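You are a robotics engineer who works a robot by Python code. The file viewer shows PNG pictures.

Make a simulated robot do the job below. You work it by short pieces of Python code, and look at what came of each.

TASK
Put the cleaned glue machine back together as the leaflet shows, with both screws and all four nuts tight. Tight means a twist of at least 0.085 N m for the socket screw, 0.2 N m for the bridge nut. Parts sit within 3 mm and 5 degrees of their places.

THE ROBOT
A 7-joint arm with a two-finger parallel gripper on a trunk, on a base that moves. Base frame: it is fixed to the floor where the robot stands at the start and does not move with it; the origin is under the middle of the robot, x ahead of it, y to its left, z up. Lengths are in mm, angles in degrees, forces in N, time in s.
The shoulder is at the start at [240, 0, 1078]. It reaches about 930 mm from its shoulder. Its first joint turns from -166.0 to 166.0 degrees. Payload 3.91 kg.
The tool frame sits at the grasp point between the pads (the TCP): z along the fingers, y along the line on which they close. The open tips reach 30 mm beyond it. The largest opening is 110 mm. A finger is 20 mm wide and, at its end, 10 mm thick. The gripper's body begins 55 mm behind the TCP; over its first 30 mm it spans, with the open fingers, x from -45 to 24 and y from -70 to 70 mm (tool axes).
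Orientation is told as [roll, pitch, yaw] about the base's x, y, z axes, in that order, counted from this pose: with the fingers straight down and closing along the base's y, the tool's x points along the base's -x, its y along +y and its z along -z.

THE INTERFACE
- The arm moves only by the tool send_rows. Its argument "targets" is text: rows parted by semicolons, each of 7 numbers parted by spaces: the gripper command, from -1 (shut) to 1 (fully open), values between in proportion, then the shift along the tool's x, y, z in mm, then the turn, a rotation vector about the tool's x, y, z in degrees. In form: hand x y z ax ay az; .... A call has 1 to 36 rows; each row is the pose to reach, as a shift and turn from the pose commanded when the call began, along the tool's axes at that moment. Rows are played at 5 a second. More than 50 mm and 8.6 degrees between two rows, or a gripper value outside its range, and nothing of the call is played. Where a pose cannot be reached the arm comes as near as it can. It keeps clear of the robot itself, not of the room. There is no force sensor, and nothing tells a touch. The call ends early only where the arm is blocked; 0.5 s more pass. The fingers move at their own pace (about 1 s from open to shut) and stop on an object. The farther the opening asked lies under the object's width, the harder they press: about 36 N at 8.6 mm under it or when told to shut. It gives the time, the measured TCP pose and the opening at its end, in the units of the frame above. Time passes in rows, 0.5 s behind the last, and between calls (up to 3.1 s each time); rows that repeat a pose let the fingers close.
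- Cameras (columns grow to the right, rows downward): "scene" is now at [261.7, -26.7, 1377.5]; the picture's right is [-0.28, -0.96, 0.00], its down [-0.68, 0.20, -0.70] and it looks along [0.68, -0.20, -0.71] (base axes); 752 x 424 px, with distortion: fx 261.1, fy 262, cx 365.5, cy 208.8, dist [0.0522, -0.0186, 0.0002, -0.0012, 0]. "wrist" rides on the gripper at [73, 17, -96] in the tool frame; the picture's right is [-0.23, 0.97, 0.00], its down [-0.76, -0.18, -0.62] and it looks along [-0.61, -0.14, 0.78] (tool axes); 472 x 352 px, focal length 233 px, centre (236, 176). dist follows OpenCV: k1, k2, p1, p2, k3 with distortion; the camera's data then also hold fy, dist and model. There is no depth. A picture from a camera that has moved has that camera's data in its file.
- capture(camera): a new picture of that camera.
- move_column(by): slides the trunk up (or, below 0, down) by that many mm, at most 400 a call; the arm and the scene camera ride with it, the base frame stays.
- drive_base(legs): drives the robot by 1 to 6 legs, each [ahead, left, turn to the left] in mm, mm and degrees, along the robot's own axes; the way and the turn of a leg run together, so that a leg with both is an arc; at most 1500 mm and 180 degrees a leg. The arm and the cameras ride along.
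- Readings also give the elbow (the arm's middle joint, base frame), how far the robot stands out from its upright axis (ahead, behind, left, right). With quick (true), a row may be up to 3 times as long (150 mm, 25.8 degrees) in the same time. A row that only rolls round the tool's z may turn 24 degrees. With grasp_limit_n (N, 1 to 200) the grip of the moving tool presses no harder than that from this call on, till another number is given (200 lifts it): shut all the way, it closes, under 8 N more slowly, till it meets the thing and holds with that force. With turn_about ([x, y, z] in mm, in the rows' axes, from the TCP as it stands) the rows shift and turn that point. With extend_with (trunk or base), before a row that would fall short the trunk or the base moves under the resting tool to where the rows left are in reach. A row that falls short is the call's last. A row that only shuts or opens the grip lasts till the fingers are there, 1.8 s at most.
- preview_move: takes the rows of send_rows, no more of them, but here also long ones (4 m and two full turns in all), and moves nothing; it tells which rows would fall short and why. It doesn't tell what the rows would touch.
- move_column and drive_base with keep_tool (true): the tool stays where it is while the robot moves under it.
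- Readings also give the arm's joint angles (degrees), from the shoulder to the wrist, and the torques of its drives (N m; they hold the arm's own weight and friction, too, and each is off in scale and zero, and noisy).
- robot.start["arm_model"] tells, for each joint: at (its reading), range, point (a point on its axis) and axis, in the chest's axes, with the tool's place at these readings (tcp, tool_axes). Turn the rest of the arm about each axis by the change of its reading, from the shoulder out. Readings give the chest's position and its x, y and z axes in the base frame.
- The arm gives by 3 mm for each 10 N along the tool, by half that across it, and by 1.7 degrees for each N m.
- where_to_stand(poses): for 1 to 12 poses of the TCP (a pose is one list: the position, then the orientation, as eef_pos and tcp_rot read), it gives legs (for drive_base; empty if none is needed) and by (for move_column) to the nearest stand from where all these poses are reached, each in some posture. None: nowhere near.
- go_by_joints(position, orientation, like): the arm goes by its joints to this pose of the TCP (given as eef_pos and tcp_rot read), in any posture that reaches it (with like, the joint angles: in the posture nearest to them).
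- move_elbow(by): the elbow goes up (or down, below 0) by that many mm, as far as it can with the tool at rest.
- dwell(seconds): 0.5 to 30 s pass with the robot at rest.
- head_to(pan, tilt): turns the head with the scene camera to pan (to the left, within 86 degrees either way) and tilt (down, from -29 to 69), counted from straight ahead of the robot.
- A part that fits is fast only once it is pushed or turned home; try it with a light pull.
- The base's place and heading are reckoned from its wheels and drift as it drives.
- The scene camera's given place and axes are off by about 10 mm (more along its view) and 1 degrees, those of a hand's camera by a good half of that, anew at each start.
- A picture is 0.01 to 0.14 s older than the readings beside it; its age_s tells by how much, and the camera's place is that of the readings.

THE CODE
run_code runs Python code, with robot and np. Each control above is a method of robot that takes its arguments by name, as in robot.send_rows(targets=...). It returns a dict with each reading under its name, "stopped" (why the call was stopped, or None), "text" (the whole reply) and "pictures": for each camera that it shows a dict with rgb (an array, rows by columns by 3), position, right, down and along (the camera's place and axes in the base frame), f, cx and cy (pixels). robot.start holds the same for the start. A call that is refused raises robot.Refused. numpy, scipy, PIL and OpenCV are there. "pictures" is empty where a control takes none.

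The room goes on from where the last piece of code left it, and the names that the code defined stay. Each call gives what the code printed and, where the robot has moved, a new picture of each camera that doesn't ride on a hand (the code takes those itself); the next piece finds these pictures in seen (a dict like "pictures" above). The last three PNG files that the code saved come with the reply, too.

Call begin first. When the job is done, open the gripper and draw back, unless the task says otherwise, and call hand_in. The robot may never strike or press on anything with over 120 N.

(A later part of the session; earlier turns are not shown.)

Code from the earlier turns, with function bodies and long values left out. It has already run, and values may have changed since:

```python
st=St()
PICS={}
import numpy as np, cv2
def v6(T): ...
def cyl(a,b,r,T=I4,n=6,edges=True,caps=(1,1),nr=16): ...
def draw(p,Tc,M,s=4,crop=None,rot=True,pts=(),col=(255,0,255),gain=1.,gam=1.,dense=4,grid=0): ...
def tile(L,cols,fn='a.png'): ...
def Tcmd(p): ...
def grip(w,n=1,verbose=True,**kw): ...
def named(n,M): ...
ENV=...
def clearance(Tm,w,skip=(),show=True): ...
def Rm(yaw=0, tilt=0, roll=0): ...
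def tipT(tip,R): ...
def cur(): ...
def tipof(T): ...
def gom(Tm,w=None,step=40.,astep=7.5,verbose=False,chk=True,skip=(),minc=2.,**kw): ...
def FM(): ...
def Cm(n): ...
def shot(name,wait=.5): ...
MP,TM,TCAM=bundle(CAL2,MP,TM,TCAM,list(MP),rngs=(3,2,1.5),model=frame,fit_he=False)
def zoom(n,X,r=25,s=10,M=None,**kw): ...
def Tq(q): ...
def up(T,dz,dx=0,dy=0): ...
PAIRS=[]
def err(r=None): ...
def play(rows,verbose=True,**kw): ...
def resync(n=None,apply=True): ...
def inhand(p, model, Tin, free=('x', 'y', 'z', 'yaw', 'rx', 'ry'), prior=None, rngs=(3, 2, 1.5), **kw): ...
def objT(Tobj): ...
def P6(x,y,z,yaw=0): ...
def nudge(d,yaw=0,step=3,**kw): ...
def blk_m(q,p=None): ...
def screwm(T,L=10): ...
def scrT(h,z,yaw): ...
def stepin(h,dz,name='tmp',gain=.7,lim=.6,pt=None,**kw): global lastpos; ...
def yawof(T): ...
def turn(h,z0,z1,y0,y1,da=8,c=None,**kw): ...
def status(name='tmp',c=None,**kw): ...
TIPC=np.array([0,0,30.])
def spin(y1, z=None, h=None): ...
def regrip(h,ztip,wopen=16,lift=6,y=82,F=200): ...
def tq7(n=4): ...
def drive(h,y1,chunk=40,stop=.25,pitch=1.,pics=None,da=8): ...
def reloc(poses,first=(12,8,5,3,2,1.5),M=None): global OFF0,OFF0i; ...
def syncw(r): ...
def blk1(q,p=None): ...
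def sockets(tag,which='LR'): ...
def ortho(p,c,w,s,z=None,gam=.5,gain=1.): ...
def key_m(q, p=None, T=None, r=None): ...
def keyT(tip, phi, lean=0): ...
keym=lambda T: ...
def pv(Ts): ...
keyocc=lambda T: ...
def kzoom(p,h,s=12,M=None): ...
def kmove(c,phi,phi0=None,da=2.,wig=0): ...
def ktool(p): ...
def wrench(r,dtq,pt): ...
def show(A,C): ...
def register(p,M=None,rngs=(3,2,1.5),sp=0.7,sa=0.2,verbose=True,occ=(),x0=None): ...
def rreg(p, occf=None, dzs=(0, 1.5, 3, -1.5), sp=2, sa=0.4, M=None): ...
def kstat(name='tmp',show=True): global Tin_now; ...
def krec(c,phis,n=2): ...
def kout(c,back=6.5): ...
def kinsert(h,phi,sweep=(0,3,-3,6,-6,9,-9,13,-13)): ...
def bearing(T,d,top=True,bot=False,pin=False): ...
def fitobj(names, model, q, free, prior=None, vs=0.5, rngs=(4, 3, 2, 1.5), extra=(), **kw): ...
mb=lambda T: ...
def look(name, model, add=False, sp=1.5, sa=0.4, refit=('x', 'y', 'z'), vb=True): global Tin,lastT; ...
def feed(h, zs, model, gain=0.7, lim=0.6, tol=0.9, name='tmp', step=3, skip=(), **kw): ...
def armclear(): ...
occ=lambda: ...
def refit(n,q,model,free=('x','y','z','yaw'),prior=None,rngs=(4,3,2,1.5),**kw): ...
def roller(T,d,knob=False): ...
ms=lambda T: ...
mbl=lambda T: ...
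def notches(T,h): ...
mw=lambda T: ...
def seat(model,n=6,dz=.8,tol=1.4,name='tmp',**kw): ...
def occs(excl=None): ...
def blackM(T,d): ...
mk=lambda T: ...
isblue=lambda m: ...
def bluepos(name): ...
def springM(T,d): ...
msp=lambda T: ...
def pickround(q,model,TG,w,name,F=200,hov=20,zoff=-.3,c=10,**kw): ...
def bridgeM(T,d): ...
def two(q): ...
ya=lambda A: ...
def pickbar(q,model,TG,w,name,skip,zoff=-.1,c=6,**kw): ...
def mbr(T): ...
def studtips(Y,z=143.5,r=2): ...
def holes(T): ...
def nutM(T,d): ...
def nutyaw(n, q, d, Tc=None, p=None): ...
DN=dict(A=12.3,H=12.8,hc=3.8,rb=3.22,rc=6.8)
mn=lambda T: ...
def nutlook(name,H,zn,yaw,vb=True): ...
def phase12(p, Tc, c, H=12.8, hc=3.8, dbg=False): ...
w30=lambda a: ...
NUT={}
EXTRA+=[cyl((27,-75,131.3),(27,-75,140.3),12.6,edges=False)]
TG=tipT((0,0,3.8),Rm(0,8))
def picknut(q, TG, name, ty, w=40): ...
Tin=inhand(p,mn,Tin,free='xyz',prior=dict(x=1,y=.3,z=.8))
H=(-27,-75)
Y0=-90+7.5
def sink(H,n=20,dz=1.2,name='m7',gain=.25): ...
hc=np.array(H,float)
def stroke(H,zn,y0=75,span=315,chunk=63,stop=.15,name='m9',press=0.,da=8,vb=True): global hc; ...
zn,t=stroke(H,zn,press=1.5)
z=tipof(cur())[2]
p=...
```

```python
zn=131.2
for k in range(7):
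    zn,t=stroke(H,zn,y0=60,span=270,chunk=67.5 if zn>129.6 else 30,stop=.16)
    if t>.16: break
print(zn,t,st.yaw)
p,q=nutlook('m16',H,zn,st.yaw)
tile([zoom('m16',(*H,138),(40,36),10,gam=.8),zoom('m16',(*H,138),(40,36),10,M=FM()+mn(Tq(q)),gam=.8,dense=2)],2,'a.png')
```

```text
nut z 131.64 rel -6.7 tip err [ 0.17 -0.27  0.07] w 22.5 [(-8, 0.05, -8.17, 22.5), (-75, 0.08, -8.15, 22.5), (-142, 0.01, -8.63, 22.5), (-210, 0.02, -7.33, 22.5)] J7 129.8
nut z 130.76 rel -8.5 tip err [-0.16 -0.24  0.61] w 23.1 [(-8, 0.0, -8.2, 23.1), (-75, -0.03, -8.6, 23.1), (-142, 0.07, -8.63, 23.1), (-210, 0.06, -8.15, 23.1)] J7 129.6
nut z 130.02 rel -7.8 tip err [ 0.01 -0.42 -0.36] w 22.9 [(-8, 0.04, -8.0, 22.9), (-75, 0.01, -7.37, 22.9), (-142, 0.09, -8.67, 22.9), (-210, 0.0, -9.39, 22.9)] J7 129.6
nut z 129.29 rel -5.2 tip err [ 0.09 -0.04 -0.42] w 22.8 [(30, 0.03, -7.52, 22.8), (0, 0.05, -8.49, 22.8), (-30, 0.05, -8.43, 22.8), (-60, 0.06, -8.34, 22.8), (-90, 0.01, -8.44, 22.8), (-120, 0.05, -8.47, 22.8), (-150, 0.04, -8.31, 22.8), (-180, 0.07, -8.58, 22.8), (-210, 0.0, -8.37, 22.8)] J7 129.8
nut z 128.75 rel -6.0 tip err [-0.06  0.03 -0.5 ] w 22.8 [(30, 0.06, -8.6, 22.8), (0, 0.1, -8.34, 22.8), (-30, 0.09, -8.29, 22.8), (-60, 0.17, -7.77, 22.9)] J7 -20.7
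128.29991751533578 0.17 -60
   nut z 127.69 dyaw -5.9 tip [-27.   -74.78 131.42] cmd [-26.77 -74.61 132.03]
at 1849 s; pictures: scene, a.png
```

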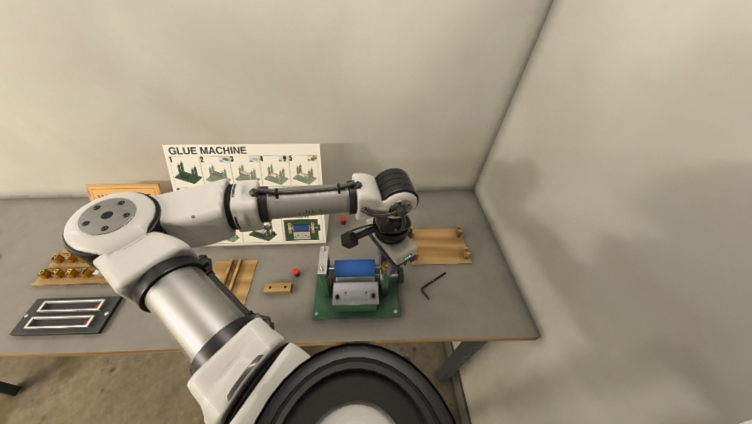

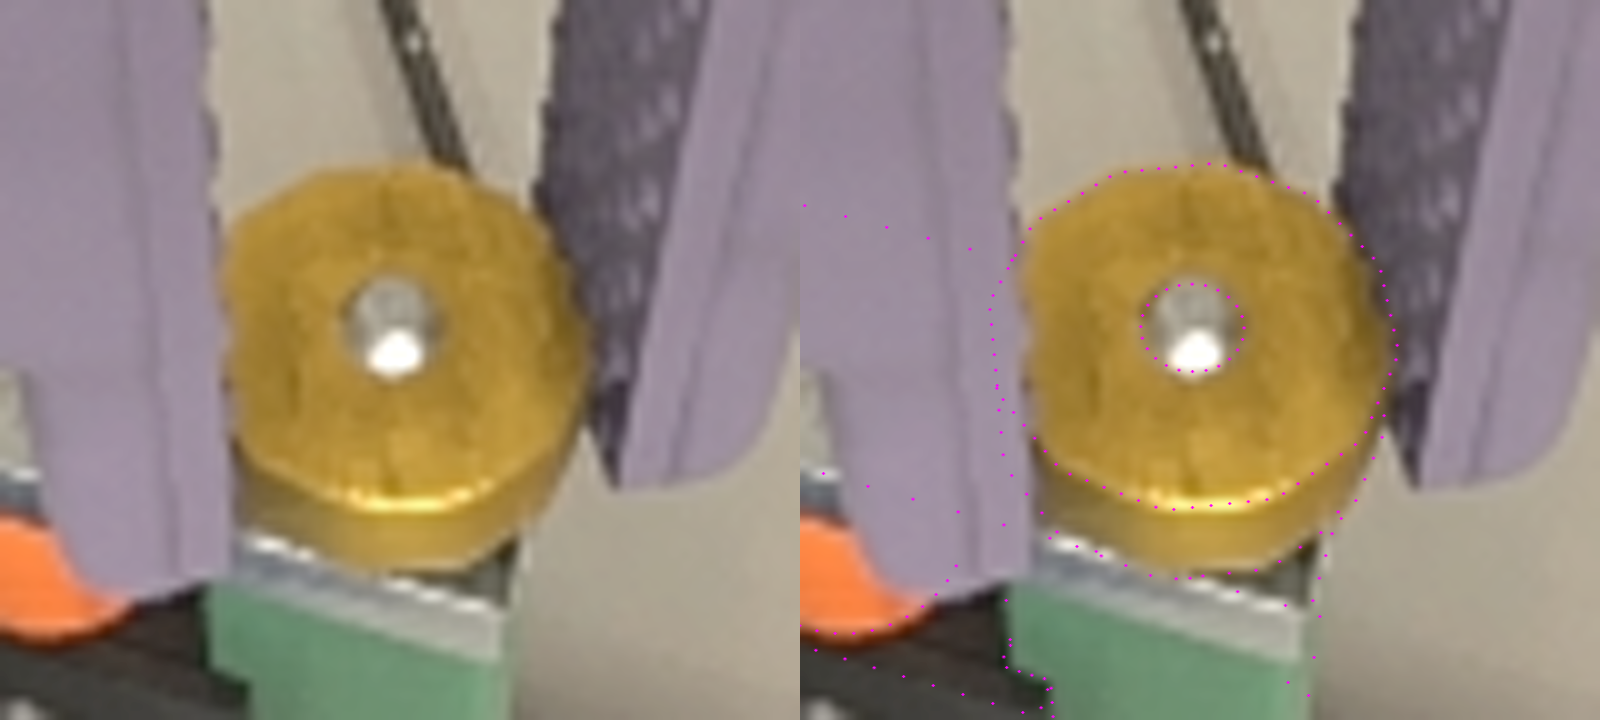

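```python
def tighten(H,zn,target=.42,da=15,n=12,name='m17'):
    z=tipof(cur())[2]
    for i in range(n):
        if st.last['joint angles'][6]+da>165: print('J7 end');break
        r=turn(hc,z,z-da/360,st.yaw,st.yaw-da,da=5,c=TIPC);z-=da/360;st.yaw-=da;t0=r['joint torques'][6];t=tq7(4)
        p=shot(name,0);register(p,occ=[cyl((*H,zn),(*H,zn+12.8),12.5,edges=False)],sp=1.2,sa=.3,verbose=False);a,amp=phase12(p,Cm(p),np.array([*H,zn]))
        print('yaw %.0f t0 %.2f t %.3f'%(st.yaw,t0,t),'rel %.1f (%.2f)'%(w30(a-st.yaw),amp),'w',st.last['opening'],'lag %.2f'%((yawof(p['Tm'])-st.yaw+180)%360-180),'J3',st.last['joint torques'][2])
        if t>target: break
    return t
tighten(H,127.7,target=.3,n=8)
```

```text
yaw -75 t0 0.21 t 0.092 rel -6.8 (0.19) w 22.8 lag 0.13 J3 -8.5
yaw -90 t0 0.22 t 0.102 rel -8.1 (0.11) w 22.9 lag 0.23 J3 -8.75
WARN tip [-26.77 -74.61 131.91] err [-0.53 -0.69  0.01 -0.3   0.05  0.64] open 22.9 J [-53.4, 96.1, 88.5, 138.1, -95.3, -86.3, 24.5]
yaw -105 t0 0.26 t 0.125 rel -5.8 (0.15) w 22.9 lag 0.17 J3 -8.19
WARN tip [-26.77 -74.61 131.87] err [-0.42 -0.6   0.05 -0.33  0.01  0.64] open 22.9 J [-53.4, 95.0, 88.1, 138.0, -95.0, -87.4, 39.4]
yaw -120 t0 0.30 t 0.128 rel -6.1 (0.15) w 22.9 lag 0.16 J3 -8.56
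WARN tip [-26.77 -74.61 131.83] err [-0.41 -0.56  0.09 -0.24 -0.01  1.14] open 23.0 J [-53.3, 93.6, 89.4, 138.2, -92.8, -87.6, 53.7]
yaw -135 t0 0.31 t 0.167 rel -5.9 (0.13) w 23.0 lag 0.09 J3 -7.92
WARN tip [-26.77 -74.61 131.78] err [-0.36 -0.57  0.03 -0.27 -0.11  0.84] open 23.0 J [-53.3, 92.9, 89.1, 138.3, -92.4, -88.3, 68.7]
yaw -150 t0 0.38 t 0.152 rel -4.4 (0.11) w 23.0 lag 0.36 J3 -8.3
WARN tip [-26.77 -74.61 131.74] err [-0.09 -0.56  0.07 -0.29 -0.06  0.84] open 23.3 J [-53.2, 92.5, 89.7, 138.2, -91.9, -88.2, 83.9]
yaw -165 t0 0.32 t 0.173 rel 0.1 (0.15) w 23.3 lag 0.30 J3 -7.58
yaw -180 t0 0.20 t 0.120 rel 12.8 (0.19) w 24.1 lag 0.31 J3 -8.32
at 1873 s; pictures: scene
```

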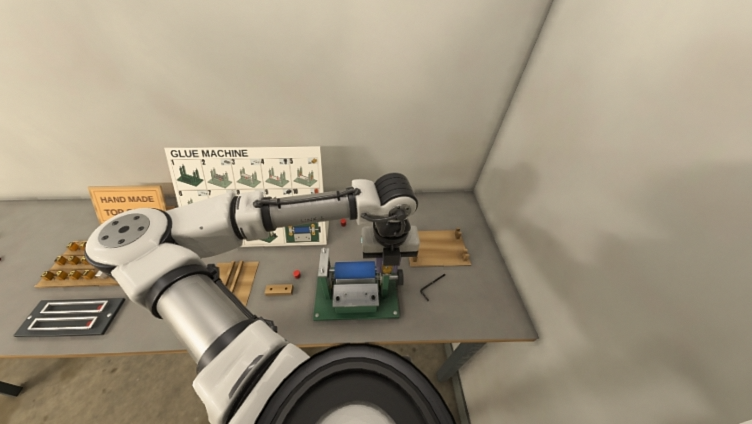

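```python
NUT[H]=dict(z=127.3,flat=-180+20.)
grip(35,2,False);p,q=nutlook('m17',H,127.4,st.yaw+12.8);a,_=phase12(p,Cm(p),np.array([*H,q['z']]));NUT[H]['vis']=a;print('vis',a)
ENV['nutRF']=named('nutRF',[cyl((-27,-75,127),(-27,-75,141),13)]);EXTRA+=[cyl((-27,-75,131.1),(-27,-75,140.1),12.6,edges=False)]
def gonut(H,y0,zn=127.5,w=35):
    global hc
    t=tipof(cur());turn(t[:2],t[2],155,st.yaw,st.yaw,c=TIPC) if False else gom(up(cur(),max(0,156-t[2])),step=8,chk=False)
    t=tipof(cur());turn(t[:2],t[2],t[2],st.yaw,y0,da=8.4,c=TIPC);st.yaw=y0
    gom(tipT((*H,156),Rm(y0)),w=w);hc=np.array(H,float);gom(tipT((*H,145),Rm(y0)),step=6,minc=.3)
    p,q=nutlook('m18',H,zn,y0);e=np.array(H)-tipof(p['Tm'])[:2];hc=hc+np.clip(e*.7,-1,1)
    gom(tipT((*hc,zn+4),Rm(y0)),step=5,minc=.3);p,q=nutlook('m18',H,zn,y0);a,_=phase12(p,Cm(p),np.array([*H,q['z']]))
    e=np.r_[H,zn+3.2]-tipof(p['Tm']);hc=hc+np.clip(e[:2]*.5,-.5,.5);z=tipof(cur())[2]+np.clip(e[2]*.7,-1.5,1.5);turn(hc,z,z,y0,y0,c=TIPC)
    play([(st.p,st.R,-1.)]*2,False,grasp_limit_n=200);print('vis',a,'rel',w30(a-y0),'w',st.last['opening'])
def tighten(H,zn,da=12,n=16,name='m17'):
    z=tipof(cur())[2];w0=st.last['opening'];p=shot(name,0);register(p,occ=[cyl((*H,zn),(*H,zn+12.8),12.5,edges=False)],sp=1.2,sa=.3,verbose=False)
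    r0=w30(phase12(p,Cm(p),np.array([*H,zn]))[0]-st.yaw);tm=0;slip=0
    for i in range(n):
        if st.last['joint angles'][6]+da>165: print('J7 end');break
        r=_play_q(z,da);z-=da/360;st.yaw-=da;t0=r['joint torques'][6];tm=max(tm,t0)
        p=shot(name,0);register(p,occ=[cyl((*H,zn),(*H,zn+12.8),12.5,edges=False)],sp=1.2,sa=.3,verbose=False);a,amp=phase12(p,Cm(p),np.array([*H,zn]));slip=(a-st.yaw-r0+8)%30-8
        print('yaw %.0f t0 %.2f'%(st.yaw,t0),'slip %.1f'%slip,'w',r['opening'],'lag %.2f'%err()[5],'J3',r['joint torques'][2])
        if slip>7 or r['opening']>w0+.8: break
    return tm,slip
def _play_q(z,da):
    import io,contextlib
    with contextlib.redirect_stdout(io.StringIO()): return turn(hc,z,z-da/360,st.yaw,st.yaw-da,da=6,c=TIPC)
H=(27,-75);gonut(H,47.,127.6)
tm,slip=tighten(H,127.5)
```

```text
nut z 127.61 dyaw 1.6 tip [-26.86 -75.05 131.11] cmd [-26.77 -74.61 131.7 ]
vis 13.461647145625957
   nut z 127.87 dyaw 8.4 tip [ 26.39 -74.97 144.5 ] cmd [ 27. -75. 145.]
   nut z 128.05 dyaw 9.4 tip [ 27.77 -74.96 131.45] cmd [ 27.43 -75.02 131.6 ]
vis -4.2276177130194625 rel 8.772382286980537 w 22.5
yaw 35 t0 0.34 slip 1.0 w 22.5 lag 0.74 J3 -8.59
yaw 23 t0 0.34 slip 1.7 w 22.5 lag 0.94 J3 -9.52
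yaw 11 t0 0.39 slip 3.1 w 22.6 lag 0.94 J3 -9.22
yaw -1 t0 0.40 slip 4.2 w 22.9 lag 1.04 J3 -9.51
yaw -13 t0 0.31 slip 8.1 w 23.6 lag 0.74 J3 -8.89
at 1890 s; pictures: scene
```

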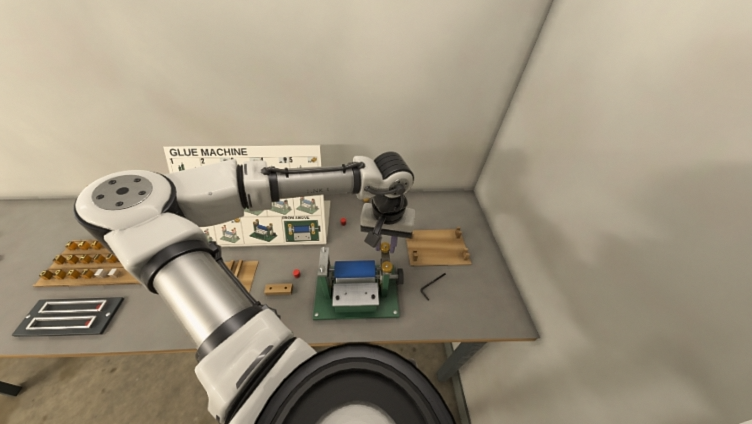

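```python
grip(35,2,False);p,q=nutlook('m17',H,127.4,st.yaw+17);a,_=phase12(p,Cm(p),np.array([*H,q['z']]));NUT[H]=dict(z=127.4,flat=st.yaw+9.5,vis=a);print(NUT)
gom(up(cur(),50),step=12,chk=False);st.last=robot.move_elbow(by=80);print(st.last['joint angles'],err())
ENV.pop('nut3');TG=tipT((0,0,4.3),Rm(0,12));q=dict(x=333,y=-35,z=-10,yaw=0);clearance(Tq(q)@TG,42)
gom([tipT((200,-50,180),Rm(0,12)),tipT((320,-38,100),Rm(0,12)),up(Tq(q)@TG,40)],w=42,verbose=True);armclear();shot('m19')
q=refit('m19',q,mn,free='xyz',rngs=(8,6,4,3,2));a,amp=phase12(PICS['m19'],Cm('m19'),np.array([q['x'],q['y'],q['z']]));print(a,amp)
q['yaw']=w30(a)
tile([zoom('m19',(q['x'],q['y'],0),(60,45),8,M=mn(Tq(q)),gam=.8,dense=2)],1,'a.png')
```

```text
nut z 128.00 dyaw -1.1 tip [ 27.25 -74.93 130.29] cmd [ 27.04 -75.04 130.98]
{(27, -75): {'z': 127.4, 'flat': -3.5, 'vis': np.float64(2.9831175706460726)}, (-27, -75): {'z': 127.3, 'flat': -160.0, 'vis': np.float64(13.461647145625957)}}
[-50.9, 117.0, 92.8, 127.9, -110.5, -71.7, -55.5] [-1.06 -0.29  1.04 -0.2   0.02  0.14]
clear [(2.2, 'fL', 'table'), (2.2, 'fR', 'table'), (18.9, 'conn', 'wallB'), (22.0, 'j6', 'wallB')]
 tip [333.  -35.   34.3] err [-0.71 -1.62 -1.38 -0.    0.1   0.26] open 41.7 J [-26.5, 90.7, 105.5, 68.8, -88.5, -66.6, -39.5]
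elbow [-17.33 147.55 348.58] forearm axis to leaflet 85.0
n 60 med 0.24 x=336.37(0.20) y=-36.39(0.08) z=-9.48(0.27)
13.726115979016466 0.13697518129169042
at 1897 s; pictures: scene, a.png
```

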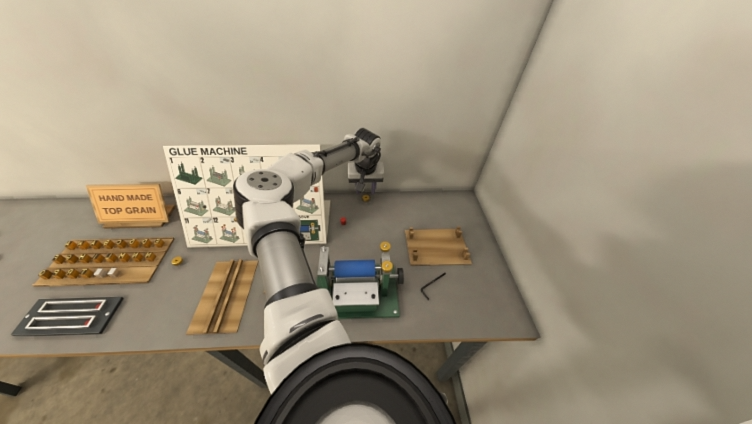

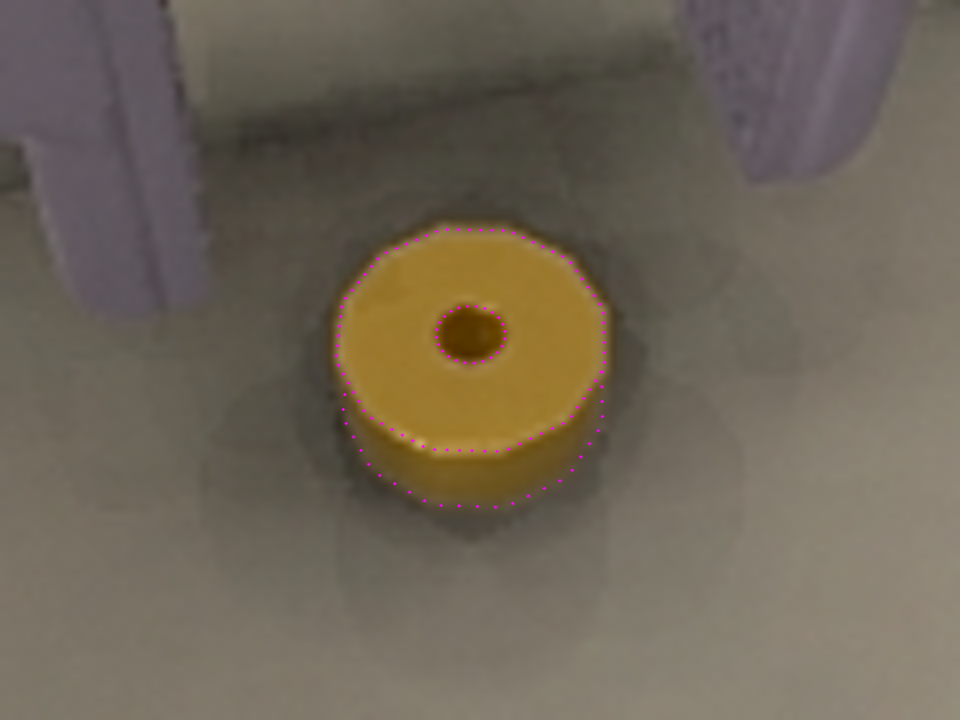

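```python
DN['A']=12.55;Tin,L=picknut(q,TG,'m20',6.2,42);armclear();DN['A']=12.42
p=PICS['m20c'];Tin=inhand(p,mn,Tin,free='xyz',prior=dict(x=1,y=.3,z=.7));print(v6(TG@Tin))
assert st.last['opening']>21
H=(27,75);Y0=v6(TG@Tin)[5]
gom([objT(P6(300,-40,120,Y0)),objT(P6(180,-10,180,Y0)),objT(P6(*H,180,Y0))],verbose=True);armclear()
gom(objT(P6(*H,155,Y0)),step=8);st.last=robot.dwell(seconds=1.5);p=look('m21',mn,refit=('x','y'),sp=2.5,add=True)
p=feed(H,[150,148],mn,name='m22',gain=.7,tol=3,lim=1.2,refit=('x','y'),sp=2.5)
tile(L+[zoom('m22',(*H,148),(45,40),7,M=FM()+mn(lastT),gam=.8,dense=2)],3,'a.png')
```

```text
n 60 med 0.14 x=335.87(0.22) y=-36.61(0.06) z=-9.19(0.27)
n 61 med 0.12 x=334.94(0.23) y=-36.68(0.05) z=-9.27(0.24)
n 61 med 0.13 x=335.66(0.23) y=-36.40(0.05) z=-8.95(0.24)
closed 24.0 err [-1.55 -1.09 -1.31 -0.02  0.1  -0.04]
n 44 med 0.23 x=0.05(0.18) y=0.01(0.09) z=-0.13(0.19)
n 46 med 0.21 x=0.26(0.23) y=-0.07(0.11) z=-0.25(0.25)
in hand [ 1.07 -0.03 -0.06 -0.   -0.    6.51] 24.0
elbow [-15.43 141.69 355.69] forearm axis to leaflet 91.0
n 46 med 0.18 x=0.12(0.34) y=-0.07(0.14) z=-0.24(0.39)
[ 1.2  -0.08 -0.3  -0.   -0.    6.51]
 tip [ 25.8   75.08 184.6 ] err [ 0.22  0.07 -1.7  -0.    0.09  0.06] open 24.0 J [-80.3, 106.8, 83.9, 135.5, -96.5, -74.9, -52.4]
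elbow [-275.96  325.64  456.87] forearm axis to stud 270.0
obj [ 26.37  74.93 153.98  -0.05  -0.19   6.81] cmd [ 27.  75. 155.] slip [ 0.16 -0.05 -0.    0.   -0.    0.  ] tq [-0.34, 9.45, -8.63, -1.58, 0.18, 0.24]
obj [ 26.28  74.98 150.02  -0.09  -0.29   6.81] cmd [ 27.44  75.05 151.02] slip [ 0.18 -0.07 -0.    0.   -0.    0.  ] tq [-0.6, 9.8, -8.59, -1.51, 0.21, 0.23]
obj [ 27.39  74.06 148.44  -0.08  -0.21   6.8 ] cmd [ 27.94  75.06 149.01] slip [ 0.17 -0.07  0.    0.   -0.    0.  ] tq [-0.55, 9.63, -8.77, -1.51, 0.17, 0.13]
at 1915 s; pictures: scene, a.png
```

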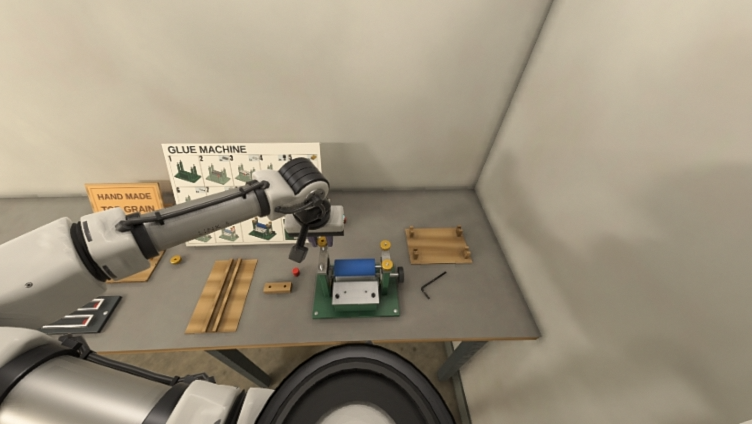

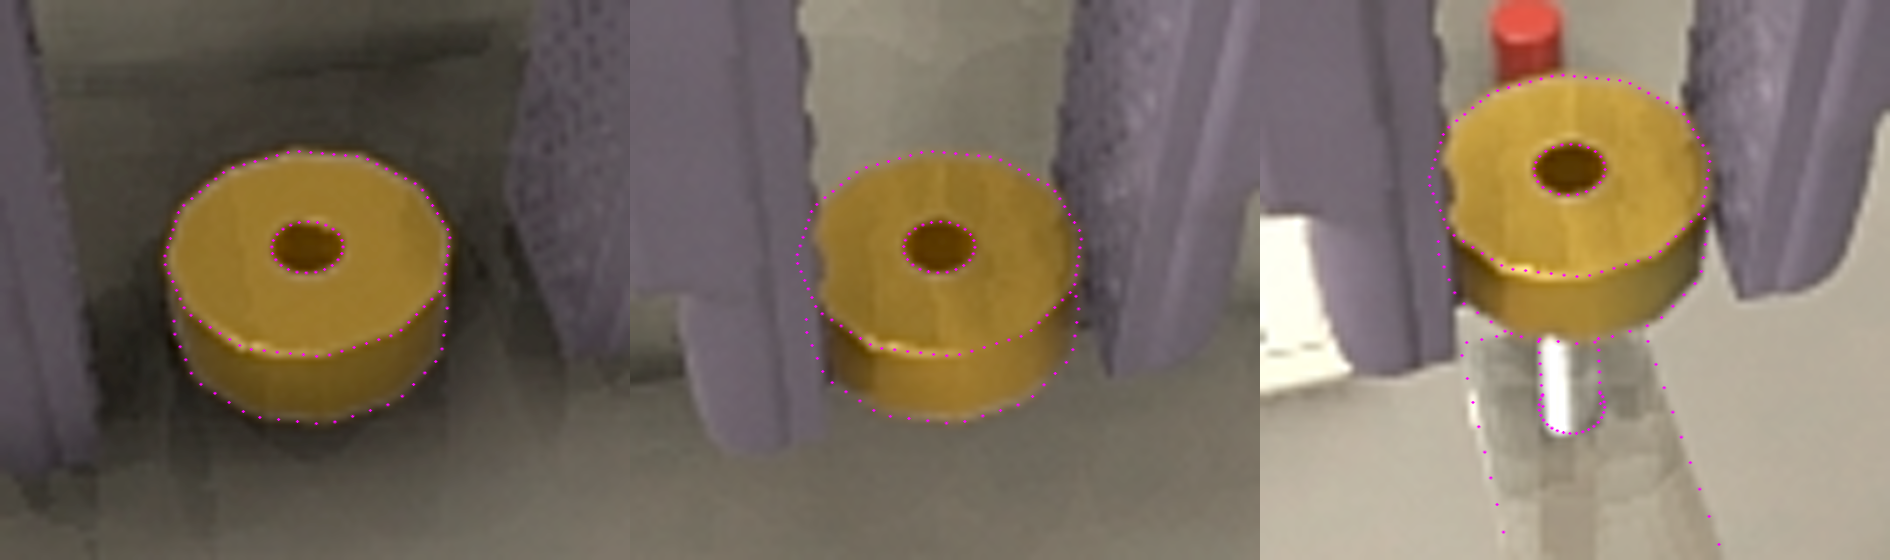

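```python
p=feed(H,[147,146],mn,name='m22',gain=.55,tol=3,lim=.8,refit=('x','y'),sp=2.5)
p=sink(H,name='m23')
tile([zoom('m23',(*H,142),(40,36),10,gam=.8),zoom('m23',(*H,142),(40,36),10,M=FM()+mn(lastT),gam=.8,dense=2)],2,'a.png')
```

```text
obj [ 27.37  75.13 147.33  -0.08  -0.23   6.81] cmd [ 27.73  75.58 147.56] slip [ 0.17 -0.07  0.    0.   -0.    0.  ] tq [-0.42, 9.64, -8.79, -1.52, 0.17, 0.16]
obj [ 27.12  75.11 145.65  -0.11  -0.24   6.81] cmd [ 27.52  75.5  146.4 ] slip [ 0.17 -0.06  0.    0.   -0.    0.  ] tq [-0.5, 9.59, -8.67, -1.51, 0.16, 0.21]
obj [ 26.99  75.15 144.45  -0.17  -0.33   6.82] cmd [ 27.49  75.48 145.2 ] slip [ 0.16 -0.05  0.    0.   -0.    0.  ] tq [-0.67, 9.45, -8.77, -1.67, 0.16, 0.21]
obj [ 27.12  75.19 142.96  -0.11  -0.22   6.82] cmd [ 27.5   75.44 144.  ] slip [ 0.16 -0.06  0.    0.   -0.    0.  ] tq [-0.15, 9.6, -8.83, -1.49, 0.15, 0.19]
obj [ 27.05  75.22 142.02  -0.13  -0.4    6.85] cmd [ 27.47  75.39 142.8 ] slip [ 0.13 -0.05 -0.    0.   -0.    0.  ] tq [-0.63, 9.56, -8.26, -1.26, 0.03, 0.06]
obj [ 27.27  75.15 140.89  -0.11  -0.28   6.82] cmd [ 27.45  75.34 141.6 ] slip [ 0.14 -0.04 -0.    0.   -0.    0.  ] tq [-0.56, 9.6, -8.34, -1.01, 0.07, 0.09]
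obj [ 27.13  75.13 139.31  -0.17  -0.59   6.85] cmd [ 27.43  75.32 140.4 ] slip [ 0.14 -0.05  0.    0.   -0.    0.  ] tq [-0.9, 9.38, -7.25, -0.71, -0.43, -0.44]
at 1922 s; pictures: scene, a.png
```

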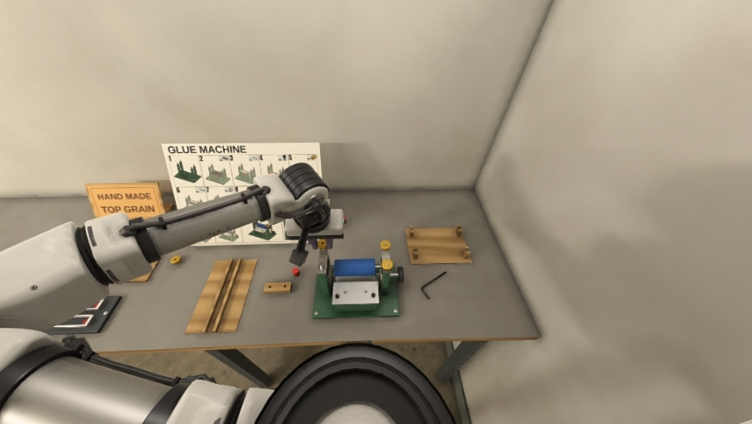

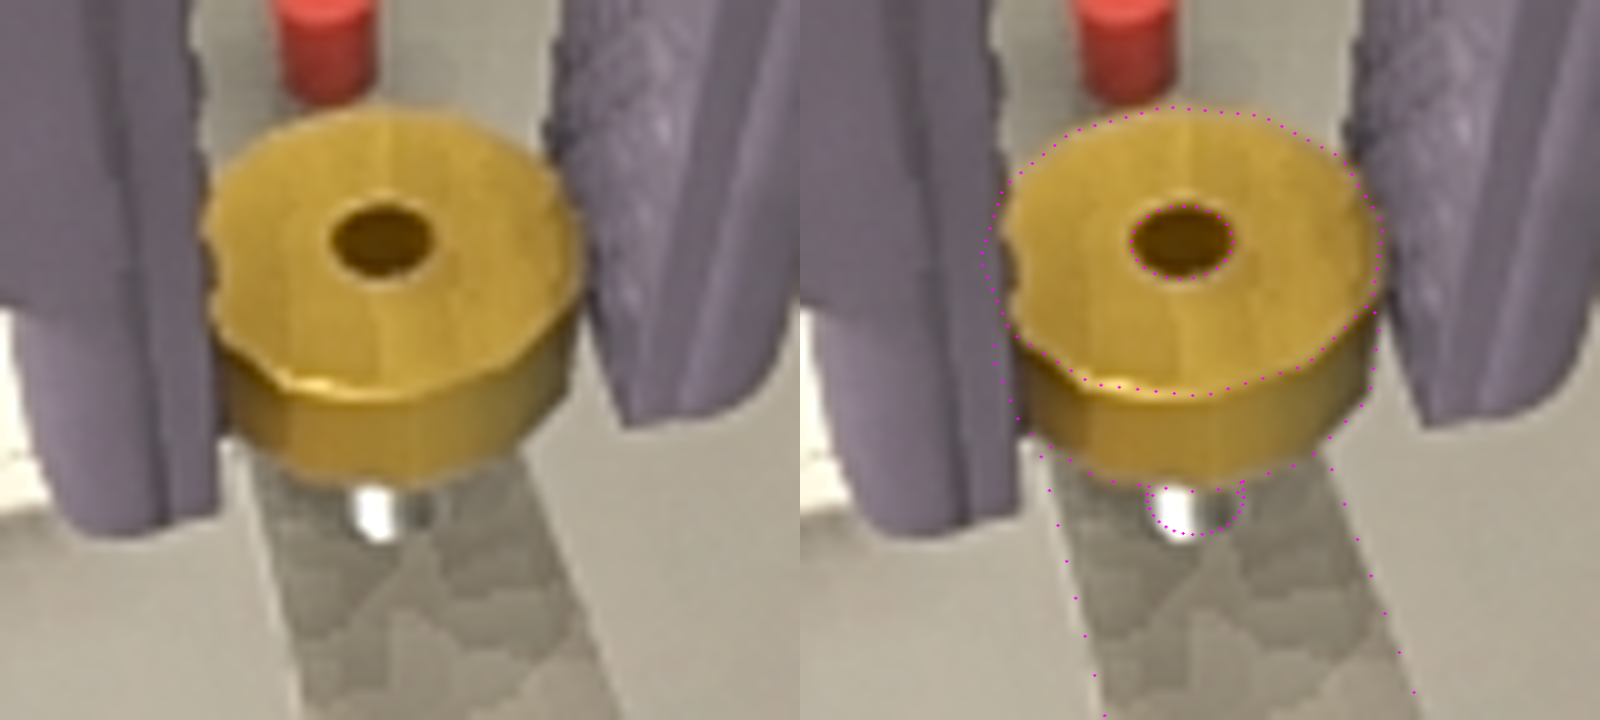

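```python
nudge([.6,0,0],minc=.3);p=look('m23',mn,refit=('x','y'),sp=2.5)
p=sink((27.5,75.1),name='m23')
```

```text
obj [ 27.34  75.06 139.06  -0.1   -0.2    6.81] cmd [ 28.03  75.32 140.4 ] slip [ 0.12 -0.04 -0.    0.   -0.    0.  ] tq [-0.45, 9.94, -8.54, -1.26, 0.12, 0.07]
obj [ 27.53  75.02 137.85  -0.09  -0.12   6.77] cmd [ 28.05  75.33 139.2 ] slip [ 0.11 -0.04  0.    0.   -0.    0.  ] tq [-0.5, 9.91, -8.6, -1.23, 0.12, 0.15]
obj [ 27.54  74.95 136.76  -0.1   -0.11   6.77] cmd [ 28.04  75.33 138.  ] slip [ 0.09 -0.05  0.    0.   -0.    0.  ] tq [-0.43, 9.37, -8.3, -1.31, 0.14, 0.14]
obj [ 27.56  74.9  135.52  -0.09  -0.13   6.75] cmd [ 28.04  75.35 136.8 ] slip [ 0.08 -0.02  0.    0.   -0.    0.  ] tq [-0.7, 9.88, -8.65, -1.22, 0.11, 0.16]
obj [ 27.42  74.92 134.42  -0.11  -0.21   6.78] cmd [ 28.04  75.36 135.6 ] slip [ 0.06 -0.02  0.    0.   -0.    0.  ] tq [-0.4, 9.45, -8.8, -1.32, 0.14, 0.19]
obj [ 27.63  74.8  133.29  -0.07  -0.11   6.76] cmd [ 28.04  75.38 134.8 ] slip [ 0.08 -0.03  0.    0.   -0.    0.  ] tq [-0.67, 9.8, -8.81, -1.51, 0.15, 0.12]
obj [ 27.43  74.88 133.35  -0.1   -0.24   6.79] cmd [ 28.03  75.4  134.  ] slip [ 0.08 -0.02  0.    0.   -0.    0.  ] tq [-0.34, 9.66, -8.54, -1.33, 0.22, 0.19]
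obj [ 27.6   75.03 131.74  -0.14  -0.23   6.8 ] cmd [ 28.04  75.42 133.2 ] slip [ 0.17 -0.06 -0.    0.   -0.    0.  ] tq [-0.37, 9.76, -8.6, -1.22, 0.08, 0.13]
obj [ 27.73  75.01 130.73  -0.17  -0.3    6.82] cmd [ 28.03  75.42 132.4 ] slip [ 0.1   0.01  0.    0.   -0.    0.  ] tq [-0.52, 9.84, -8.1, -0.86, -0.01, -0.06]
obj [ 27.65  75.03 130.73  -0.19  -0.36   6.83] cmd [ 28.01  75.43 131.6 ] slip [ 0.09  0.01  0.    0.   -0.    0.  ] tq [-0.51, 9.87, -8.37, -0.98, -0.04, -0.03]
obj [ 27.73  75.03 130.69  -0.19  -0.46   6.79] cmd [ 28.    75.44 130.8 ] slip [ 0.11  0.02 -0.    0.   -0.    0.  ] tq [-1.02, 9.39, -6.65, -0.14, -0.63, -0.43]
at 1932 s; pictures: scene
```

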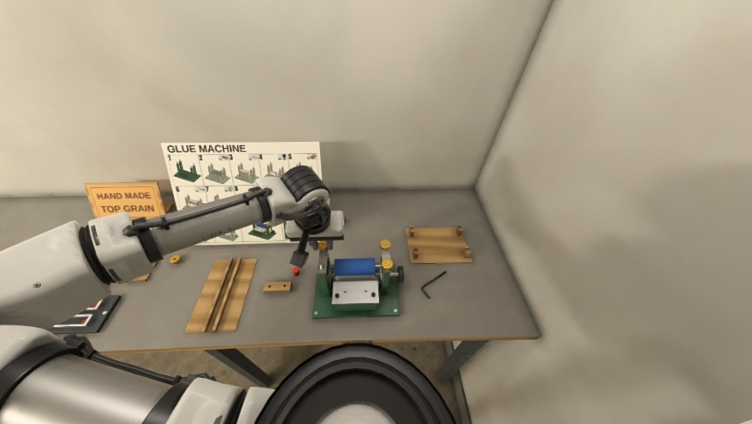

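```python
import io,contextlib
def upright(H,y):
    global hc
    nudge([0,0,2],step=1,minc=.3);grip(36,2,False)
    gom(tipT((*H,139),Rm(y)),step=2,astep=4,minc=.3);st.yaw=float(y);PAIRS[:]=PAIRS[-2:]
    for yy in(y,y+50,100):
        turn(np.array(H,float),139,139,st.yaw,yy,da=8.4,c=TIPC);st.yaw=yy;p,q=nutlook('m15',H,132.3,yy);PAIRS.append((Tcmd(p),TM@p['Tm'],.45,.12))
    resync();hc=np.array(H,float)
def pulltest(H,zn):
    z=tipof(cur())[2]
    for dz in(2,3.2,.8):
        turn(hc,z+dz,z+dz,st.yaw,st.yaw,c=TIPC);p,q=nutlook('m15',H,zn,st.yaw);print(dz,st.last['joint torques'])
upright(H,0)
zn,t=stroke(H,132.3,y0=105,span=315,press=1.5);pulltest(H,zn)
```

```text
nut z 131.81 dyaw 8.5 tip [ 26.15  75.06 138.79] cmd [ 27.  75. 139.]
   nut z 132.93 dyaw -10.2 tip [ 25.79  74.7  139.57] cmd [ 27.  75. 139.]
   nut z 132.47 dyaw -2.1 tip [ 26.1   74.75 138.34] cmd [ 27.  75. 139.]
offset [-0.8  -0.23 -0.36  0.1  -0.15  0.14] 8
applied [-0.8  -0.23 -0.36  0.1  -0.15  0.14]
nut z 132.43 rel -5.3 tip err [ 0.53  0.67 -0.06] w 24.3 [(42, 0.08, -7.82, 24.3), (-21, 0.02, -8.68, 24.3), (-84, 0.01, -7.22, 24.3), (-147, 0.03, -7.75, 24.2), (-210, 0.07, -7.39, 24.2)] J7 159.4
   nut z 129.99 dyaw -3.3 tip [ 27.89  74.39 134.68] cmd [ 26.79  74.73 135.56]
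2 [-0.13, 10.85, -9.51, -0.47, -0.34, -0.07, 0.09]
WARN tip [ 26.79  74.73 136.76] err [ 1.66 -1.18 -3.1   0.05  0.25 -0.06] open 24.2 J [-72.2, 91.6, 88.0, 127.5, -92.7, -90.8, 159.3]
   nut z 130.11 dyaw -2.5 tip [ 27.88  74.37 134.74] cmd [ 26.79  74.73 136.76]
3.2 [-0.68, 12.15, -14.74, -0.9, 0.33, 0.25, 0.09]
   nut z 130.03 dyaw -2.4 tip [ 27.91  74.35 134.68] cmd [ 26.79  74.73 134.36]
0.8 [-0.29, 11.9, -12.33, -0.98, 0.25, 0.28, 0.07]
at 1958 s; pictures: scene
```

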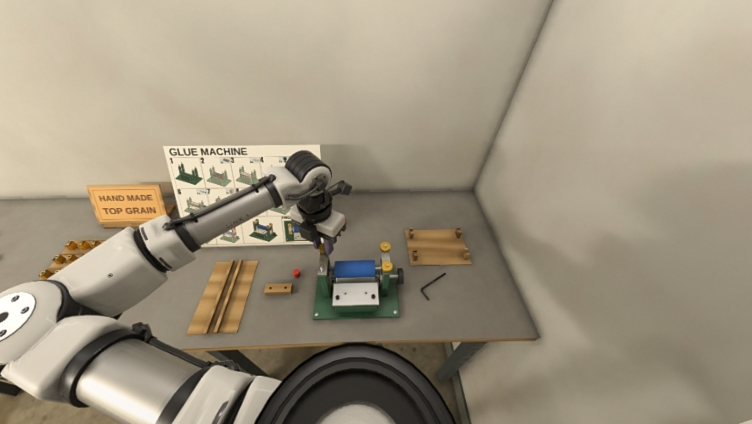

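```python
zn=131.0
for k in range(7):
    zn,t=stroke(H,zn,y0=77,span=270,chunk=67.5 if zn>129.6 else 30,stop=.15)
    if t>.15: break
print(zn,t,st.yaw)
p,q=nutlook('m24',H,zn,st.yaw)
tile([zoom('m24',(*H,138),(40,36),10,gam=.8),zoom('m24',(*H,138),(40,36),10,M=FM()+mn(Tq(q)),gam=.8,dense=2)],2,'a.png')
```

```text
nut z 131.74 rel 6.5 tip err [-0.33 -0.4  -0.21] w 22.5 [(10, 0.04, -9.28, 22.5), (-58, -0.01, -9.79, 22.5), (-126, 0.0, -9.6, 22.5), (-193, -0.02, -13.19, 22.5)] J7 142.4
nut z 131.10 rel 6.4 tip err [-0.   -0.08  0.3 ] w 22.8 [(10, 0.03, -8.57, 22.8), (-58, 0.04, -8.14, 22.8), (-126, -0.01, -8.16, 22.8), (-193, 0.08, -6.35, 22.8)] J7 142.5
nut z 130.34 rel 5.8 tip err [0.34 0.04 0.08] w 22.6 [(10, 0.02, -9.08, 22.6), (-58, 0.05, -9.61, 22.6), (-126, 0.07, -9.55, 22.6), (-193, 0.05, -9.74, 22.6)] J7 142.5
nut z 129.59 rel 6.6 tip err [ 0.44 -0.02 -0.29] w 22.7 [(47, 0.06, -9.37, 22.7), (17, 0.06, -9.67, 22.7), (-13, 0.01, -8.87, 22.7), (-43, -0.01, -8.94, 22.7), (-73, 0.04, -9.57, 22.7), (-103, 0.04, -10.22, 22.7), (-133, 0.06, -9.53, 22.7), (-163, 0.0, -10.59, 22.7), (-193, 0.04, -11.02, 22.7)] J7 142.1
nut z 128.89 rel 6.9 tip err [-0.11 -0.   -0.11] w 23.0 [(47, 0.06, -8.77, 23.0), (17, 0.07, -9.33, 23.0), (-13, 0.13, -9.4, 22.6), (-43, 0.16, -8.97, 22.6)] J7 -7.4
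128.50313579551027 0.15666666666666665 -43
   nut z 128.42 dyaw 6.5 tip [ 27.21  74.93 131.5 ] cmd [ 26.65  74.91 132.1 ]
at 2055 s; pictures: scene, a.png
```

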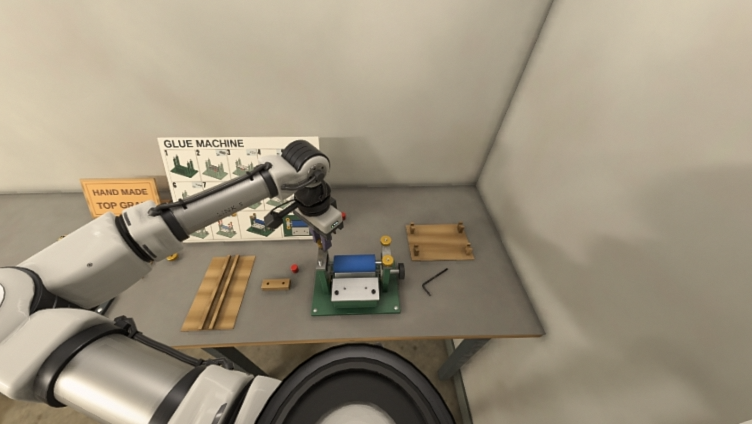

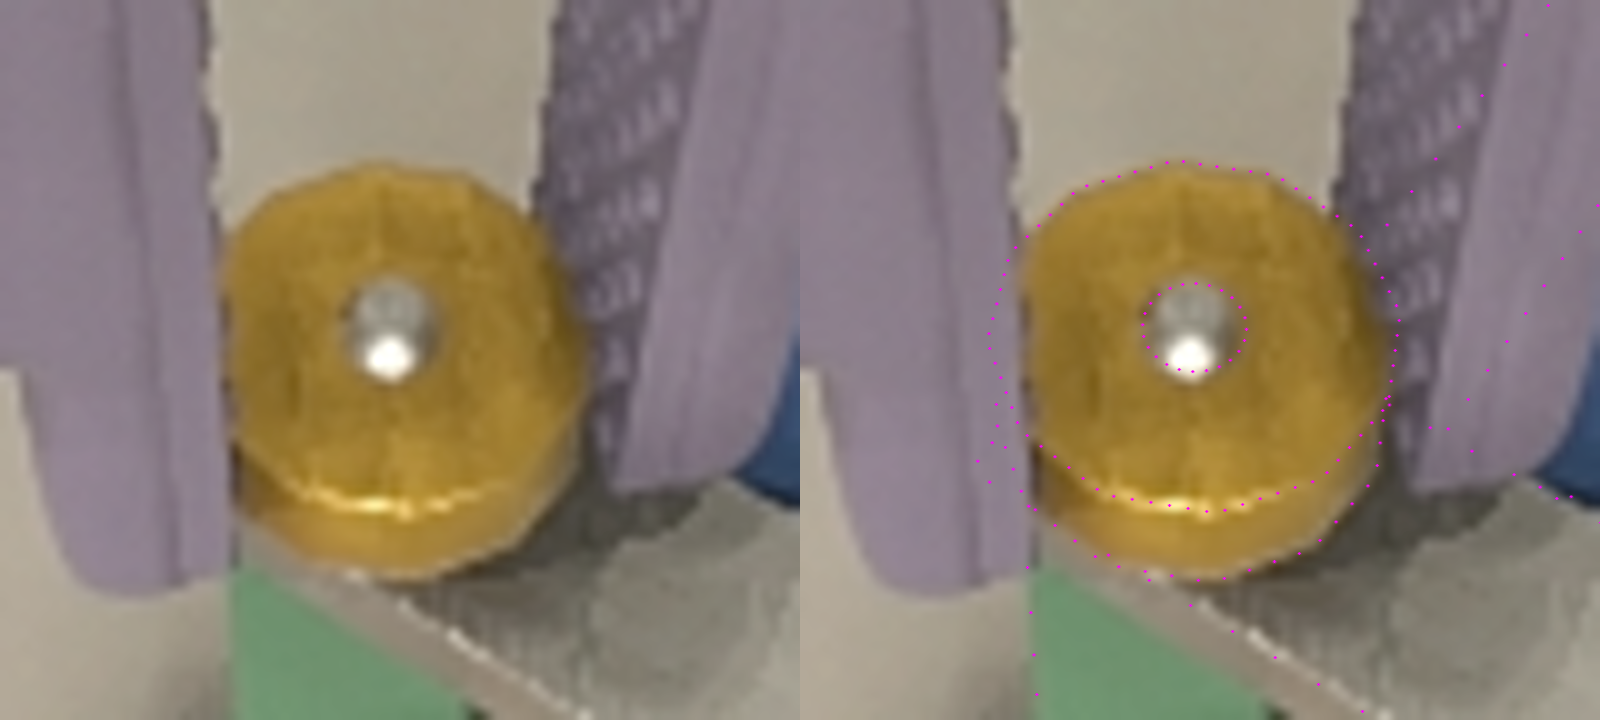

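```python
NUT[H]=dict(z=128.,flat=st.yaw)
grip(36,2,False);gom(up(cur(),50),step=12,chk=False)
ENV['nutLB']=named('nutLB',[cyl((27,75,127),(27,75,141),13)]);EXTRA+=[cyl((27,75,131.4),(27,75,140.4),12.6,edges=False)]
TG=tipT((0,0,3.3),Rm(0));q=dict(x=93,y=519,z=-10,yaw=0);clearance(Tq(q)@TG,42)
gom([tipT((20,250,185),Rm(0)),tipT((85,510,150),Rm(0)),up(Tq(q)@TG,45)],w=42,verbose=True);armclear();shot('m25')
q=refit('m25',q,mn,free='xyz',rngs=(10,8,6,4,3,2));a,amp=phase12(PICS['m25'],Cm('m25'),np.array([q['x'],q['y'],q['z']]));print(a,amp)
q['yaw']=w30(a)
tile([draw(PICS['m25'],Cm('m25'),mn(Tq(q)),3,gam=.8,dense=2)],1,'a.png')
```

```text
clear [(3.3, 'fL', 'table'), (3.3, 'fR', 'table'), (40.4, 'conn', 'leaflet'), (48.3, 'body', 'others')]
 tip [ 93.  519.   38.3] err [-0.25 -1.48 -3.33  0.1   0.29 -0.16] open 41.6 J [-69.2, 86.2, 93.2, 46.6, -89.2, -85.3, 27.2]
elbow [-209.12  326.75  302.6 ] forearm axis to leaflet 166.0
n 59 med 0.21 x=93.37(0.13) y=518.59(0.07) z=-9.81(0.27)
-11.218441203065158 0.16958495888463918
at 2062 s; pictures: scene, a.png
```

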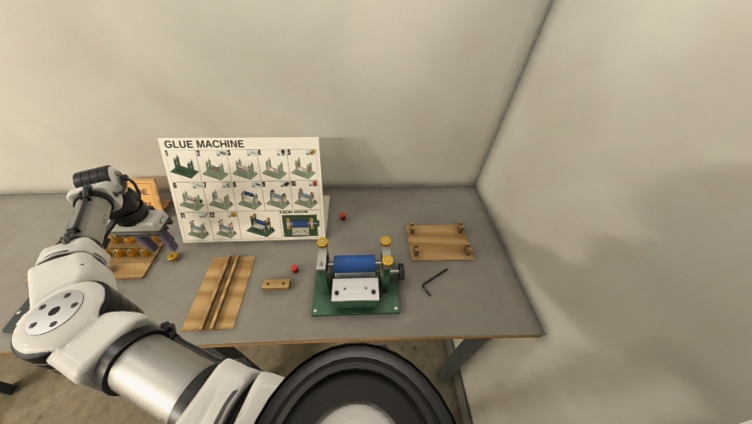

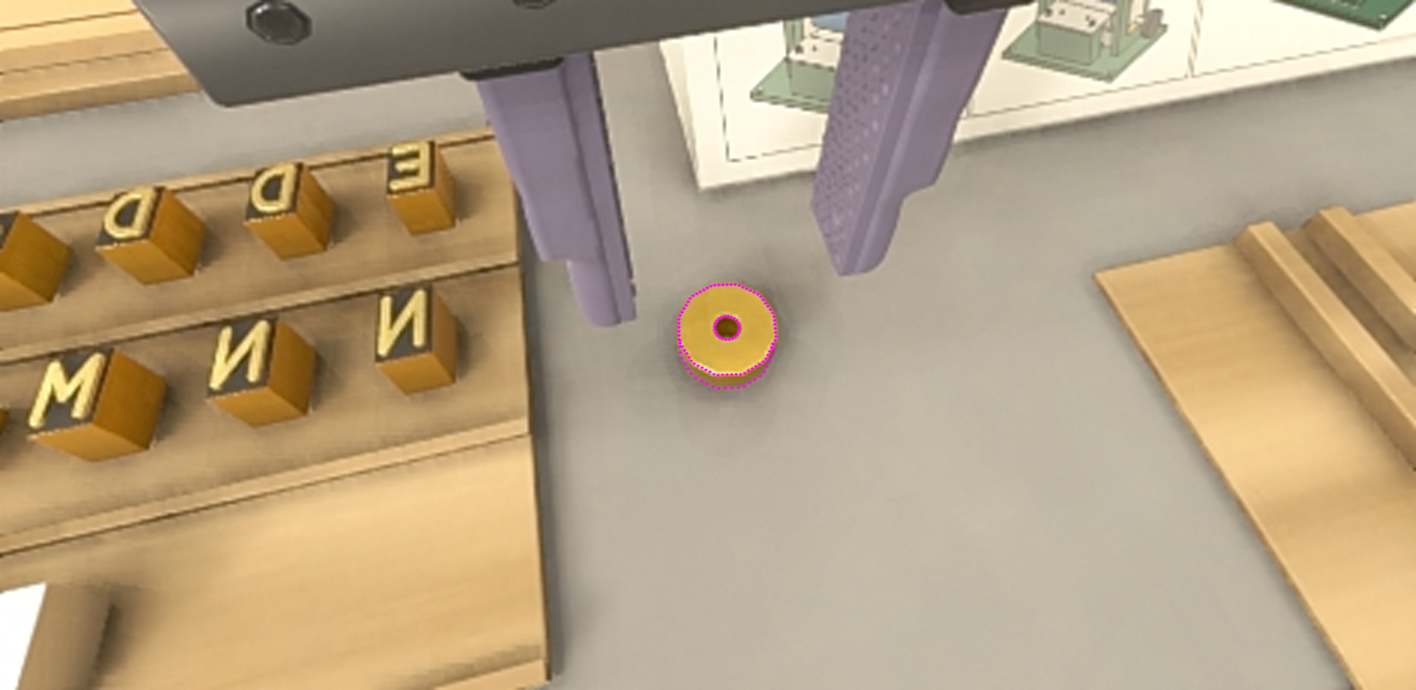

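```python
TG=tipT((0,0,4.0),Rm(0));DN['A']=12.5;Tin,L=picknut(q,TG,'m26',-3.7,40);DN['A']=12.42
p=PICS['m26c'];Tin=inhand(p,mn,Tin,free='xyz',prior=dict(x=1,y=.3,z=.5));print(v6(TG@Tin))
assert st.last['opening']>21
H=(-27,75);Y0=v6(TG@Tin)[5]
gom([objT(P6(60,480,170,Y0)),objT(P6(0,250,185,Y0)),objT(P6(*H,180,Y0))],verbose=True);armclear()
gom(objT(P6(*H,155,Y0)),step=8);st.last=robot.dwell(seconds=1.5);p=look('m27',mn,refit=('x','y'),sp=2.5,add=True)
p=feed((H[0]+.2,H[1]),[150,148,146.5],mn,name='m28',gain=.6,tol=3,lim=1.2,refit=('x','y'),sp=2.5)
tile(L+[zoom('m28',(*H,148),(45,40),7,M=FM()+mn(lastT),gam=.8,dense=2)],3,'a.png')
```

```text
WARN tip [ 93.37 518.59  14.19] err [ 0.41 -0.93 -2.91 -0.09  0.19 -0.26] open 39.7 J [-68.3, 84.1, 94.2, 44.8, -88.7, -83.0, 31.6]
n 60 med 0.12 x=93.31(0.15) y=518.14(0.07) z=-9.60(0.28)
WARN tip [ 93.31 518.14  -4.1 ] err [ 0.86  0.33 -2.43 -0.08  0.29 -0.06] open 39.7 J [-67.7, 82.5, 94.3, 43.6, -87.8, -81.8, 32.1]
n 61 med 0.13 x=92.55(0.15) y=518.23(0.07) z=-9.25(0.26)
WARN tip [ 92.55 518.23  -5.25] err [ 0.53 -0.72 -2.47 -0.19  0.2  -0.16] open 39.7 J [-67.9, 82.4, 94.3, 43.9, -87.7, -81.8, 32.0]
n 60 med 0.11 x=92.62(0.15) y=518.36(0.07) z=-9.13(0.25)
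WARN tip [ 92.55 518.23  -5.25] err [ 1.16 -0.92 -3.27 -0.09  0.19 -0.06] open 24.0 J [-67.9, 82.3, 94.3, 43.8, -87.7, -81.7, 32.1]
closed 24.0 err [ 1.16 -0.92 -3.27 -0.09  0.19 -0.06]
WARN tip [ 92.55 518.23  40.75] err [ 0.86 -0.96 -3.07 -0.09  0.19 -0.06] open 24.0 J [-69.3, 85.5, 91.9, 46.8, -87.9, -85.7, 30.8]
n 46 med 0.21 x=0.67(0.12) y=-0.13(0.07) z=0.09(0.18)
n 45 med 0.19 x=0.05(0.15) y=-0.01(0.07) z=-0.02(0.25)
in hand [ 0.79 -0.14  0.2   0.    0.   -6.04] 24.0
n 46 med 0.17 x=-0.16(0.20) y=0.00(0.07) z=0.24(0.33)
[ 0.63 -0.13  0.44  0.    0.   -6.04]
 tip [-27.63  75.13 183.56] err [ 0.25  0.21 -2.32 -0.1   0.09 -0.46] open 24.0 J [-80.5, 101.9, 79.1, 135.4, -106.1, -89.1, -50.9]
elbow [-278.4   336.93  413.76] forearm axis to stud 275.0
obj [-26.34  75.08 153.6   -0.11  -0.1   -6.34] cmd [-27.  75. 155.] slip [ 0.11 -0.08  0.    0.    0.    0.  ] tq [-0.51, 9.51, -8.59, -1.65, -0.13, -0.01]
obj [-26.03  75.24 150.76  -0.17  -0.11  -6.43] cmd [-27.28  74.95 151.4 ] slip [ 0.12 -0.06  0.    0.    0.    0.  ] tq [-0.56, 9.8, -8.7, -1.43, -0.15, -0.08]
obj [-27.1   75.19 148.59  -0.09  -0.06  -6.37] cmd [-27.74  74.81 149.4 ] slip [ 0.12 -0.08  0.    0.    0.    0.  ] tq [-0.29, 9.33, -8.81, -1.18, -0.07, -0.02]
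obj [-27.    74.31 146.92  -0.12  -0.07  -6.43] cmd [-27.56  74.69 147.9 ] slip [ 0.11 -0.07  0.    0.    0.    0.  ] tq [-0.71, 9.38, -8.39, -1.44, -0.11, 0.0]
at 2081 s; pictures: scene, a.png
```

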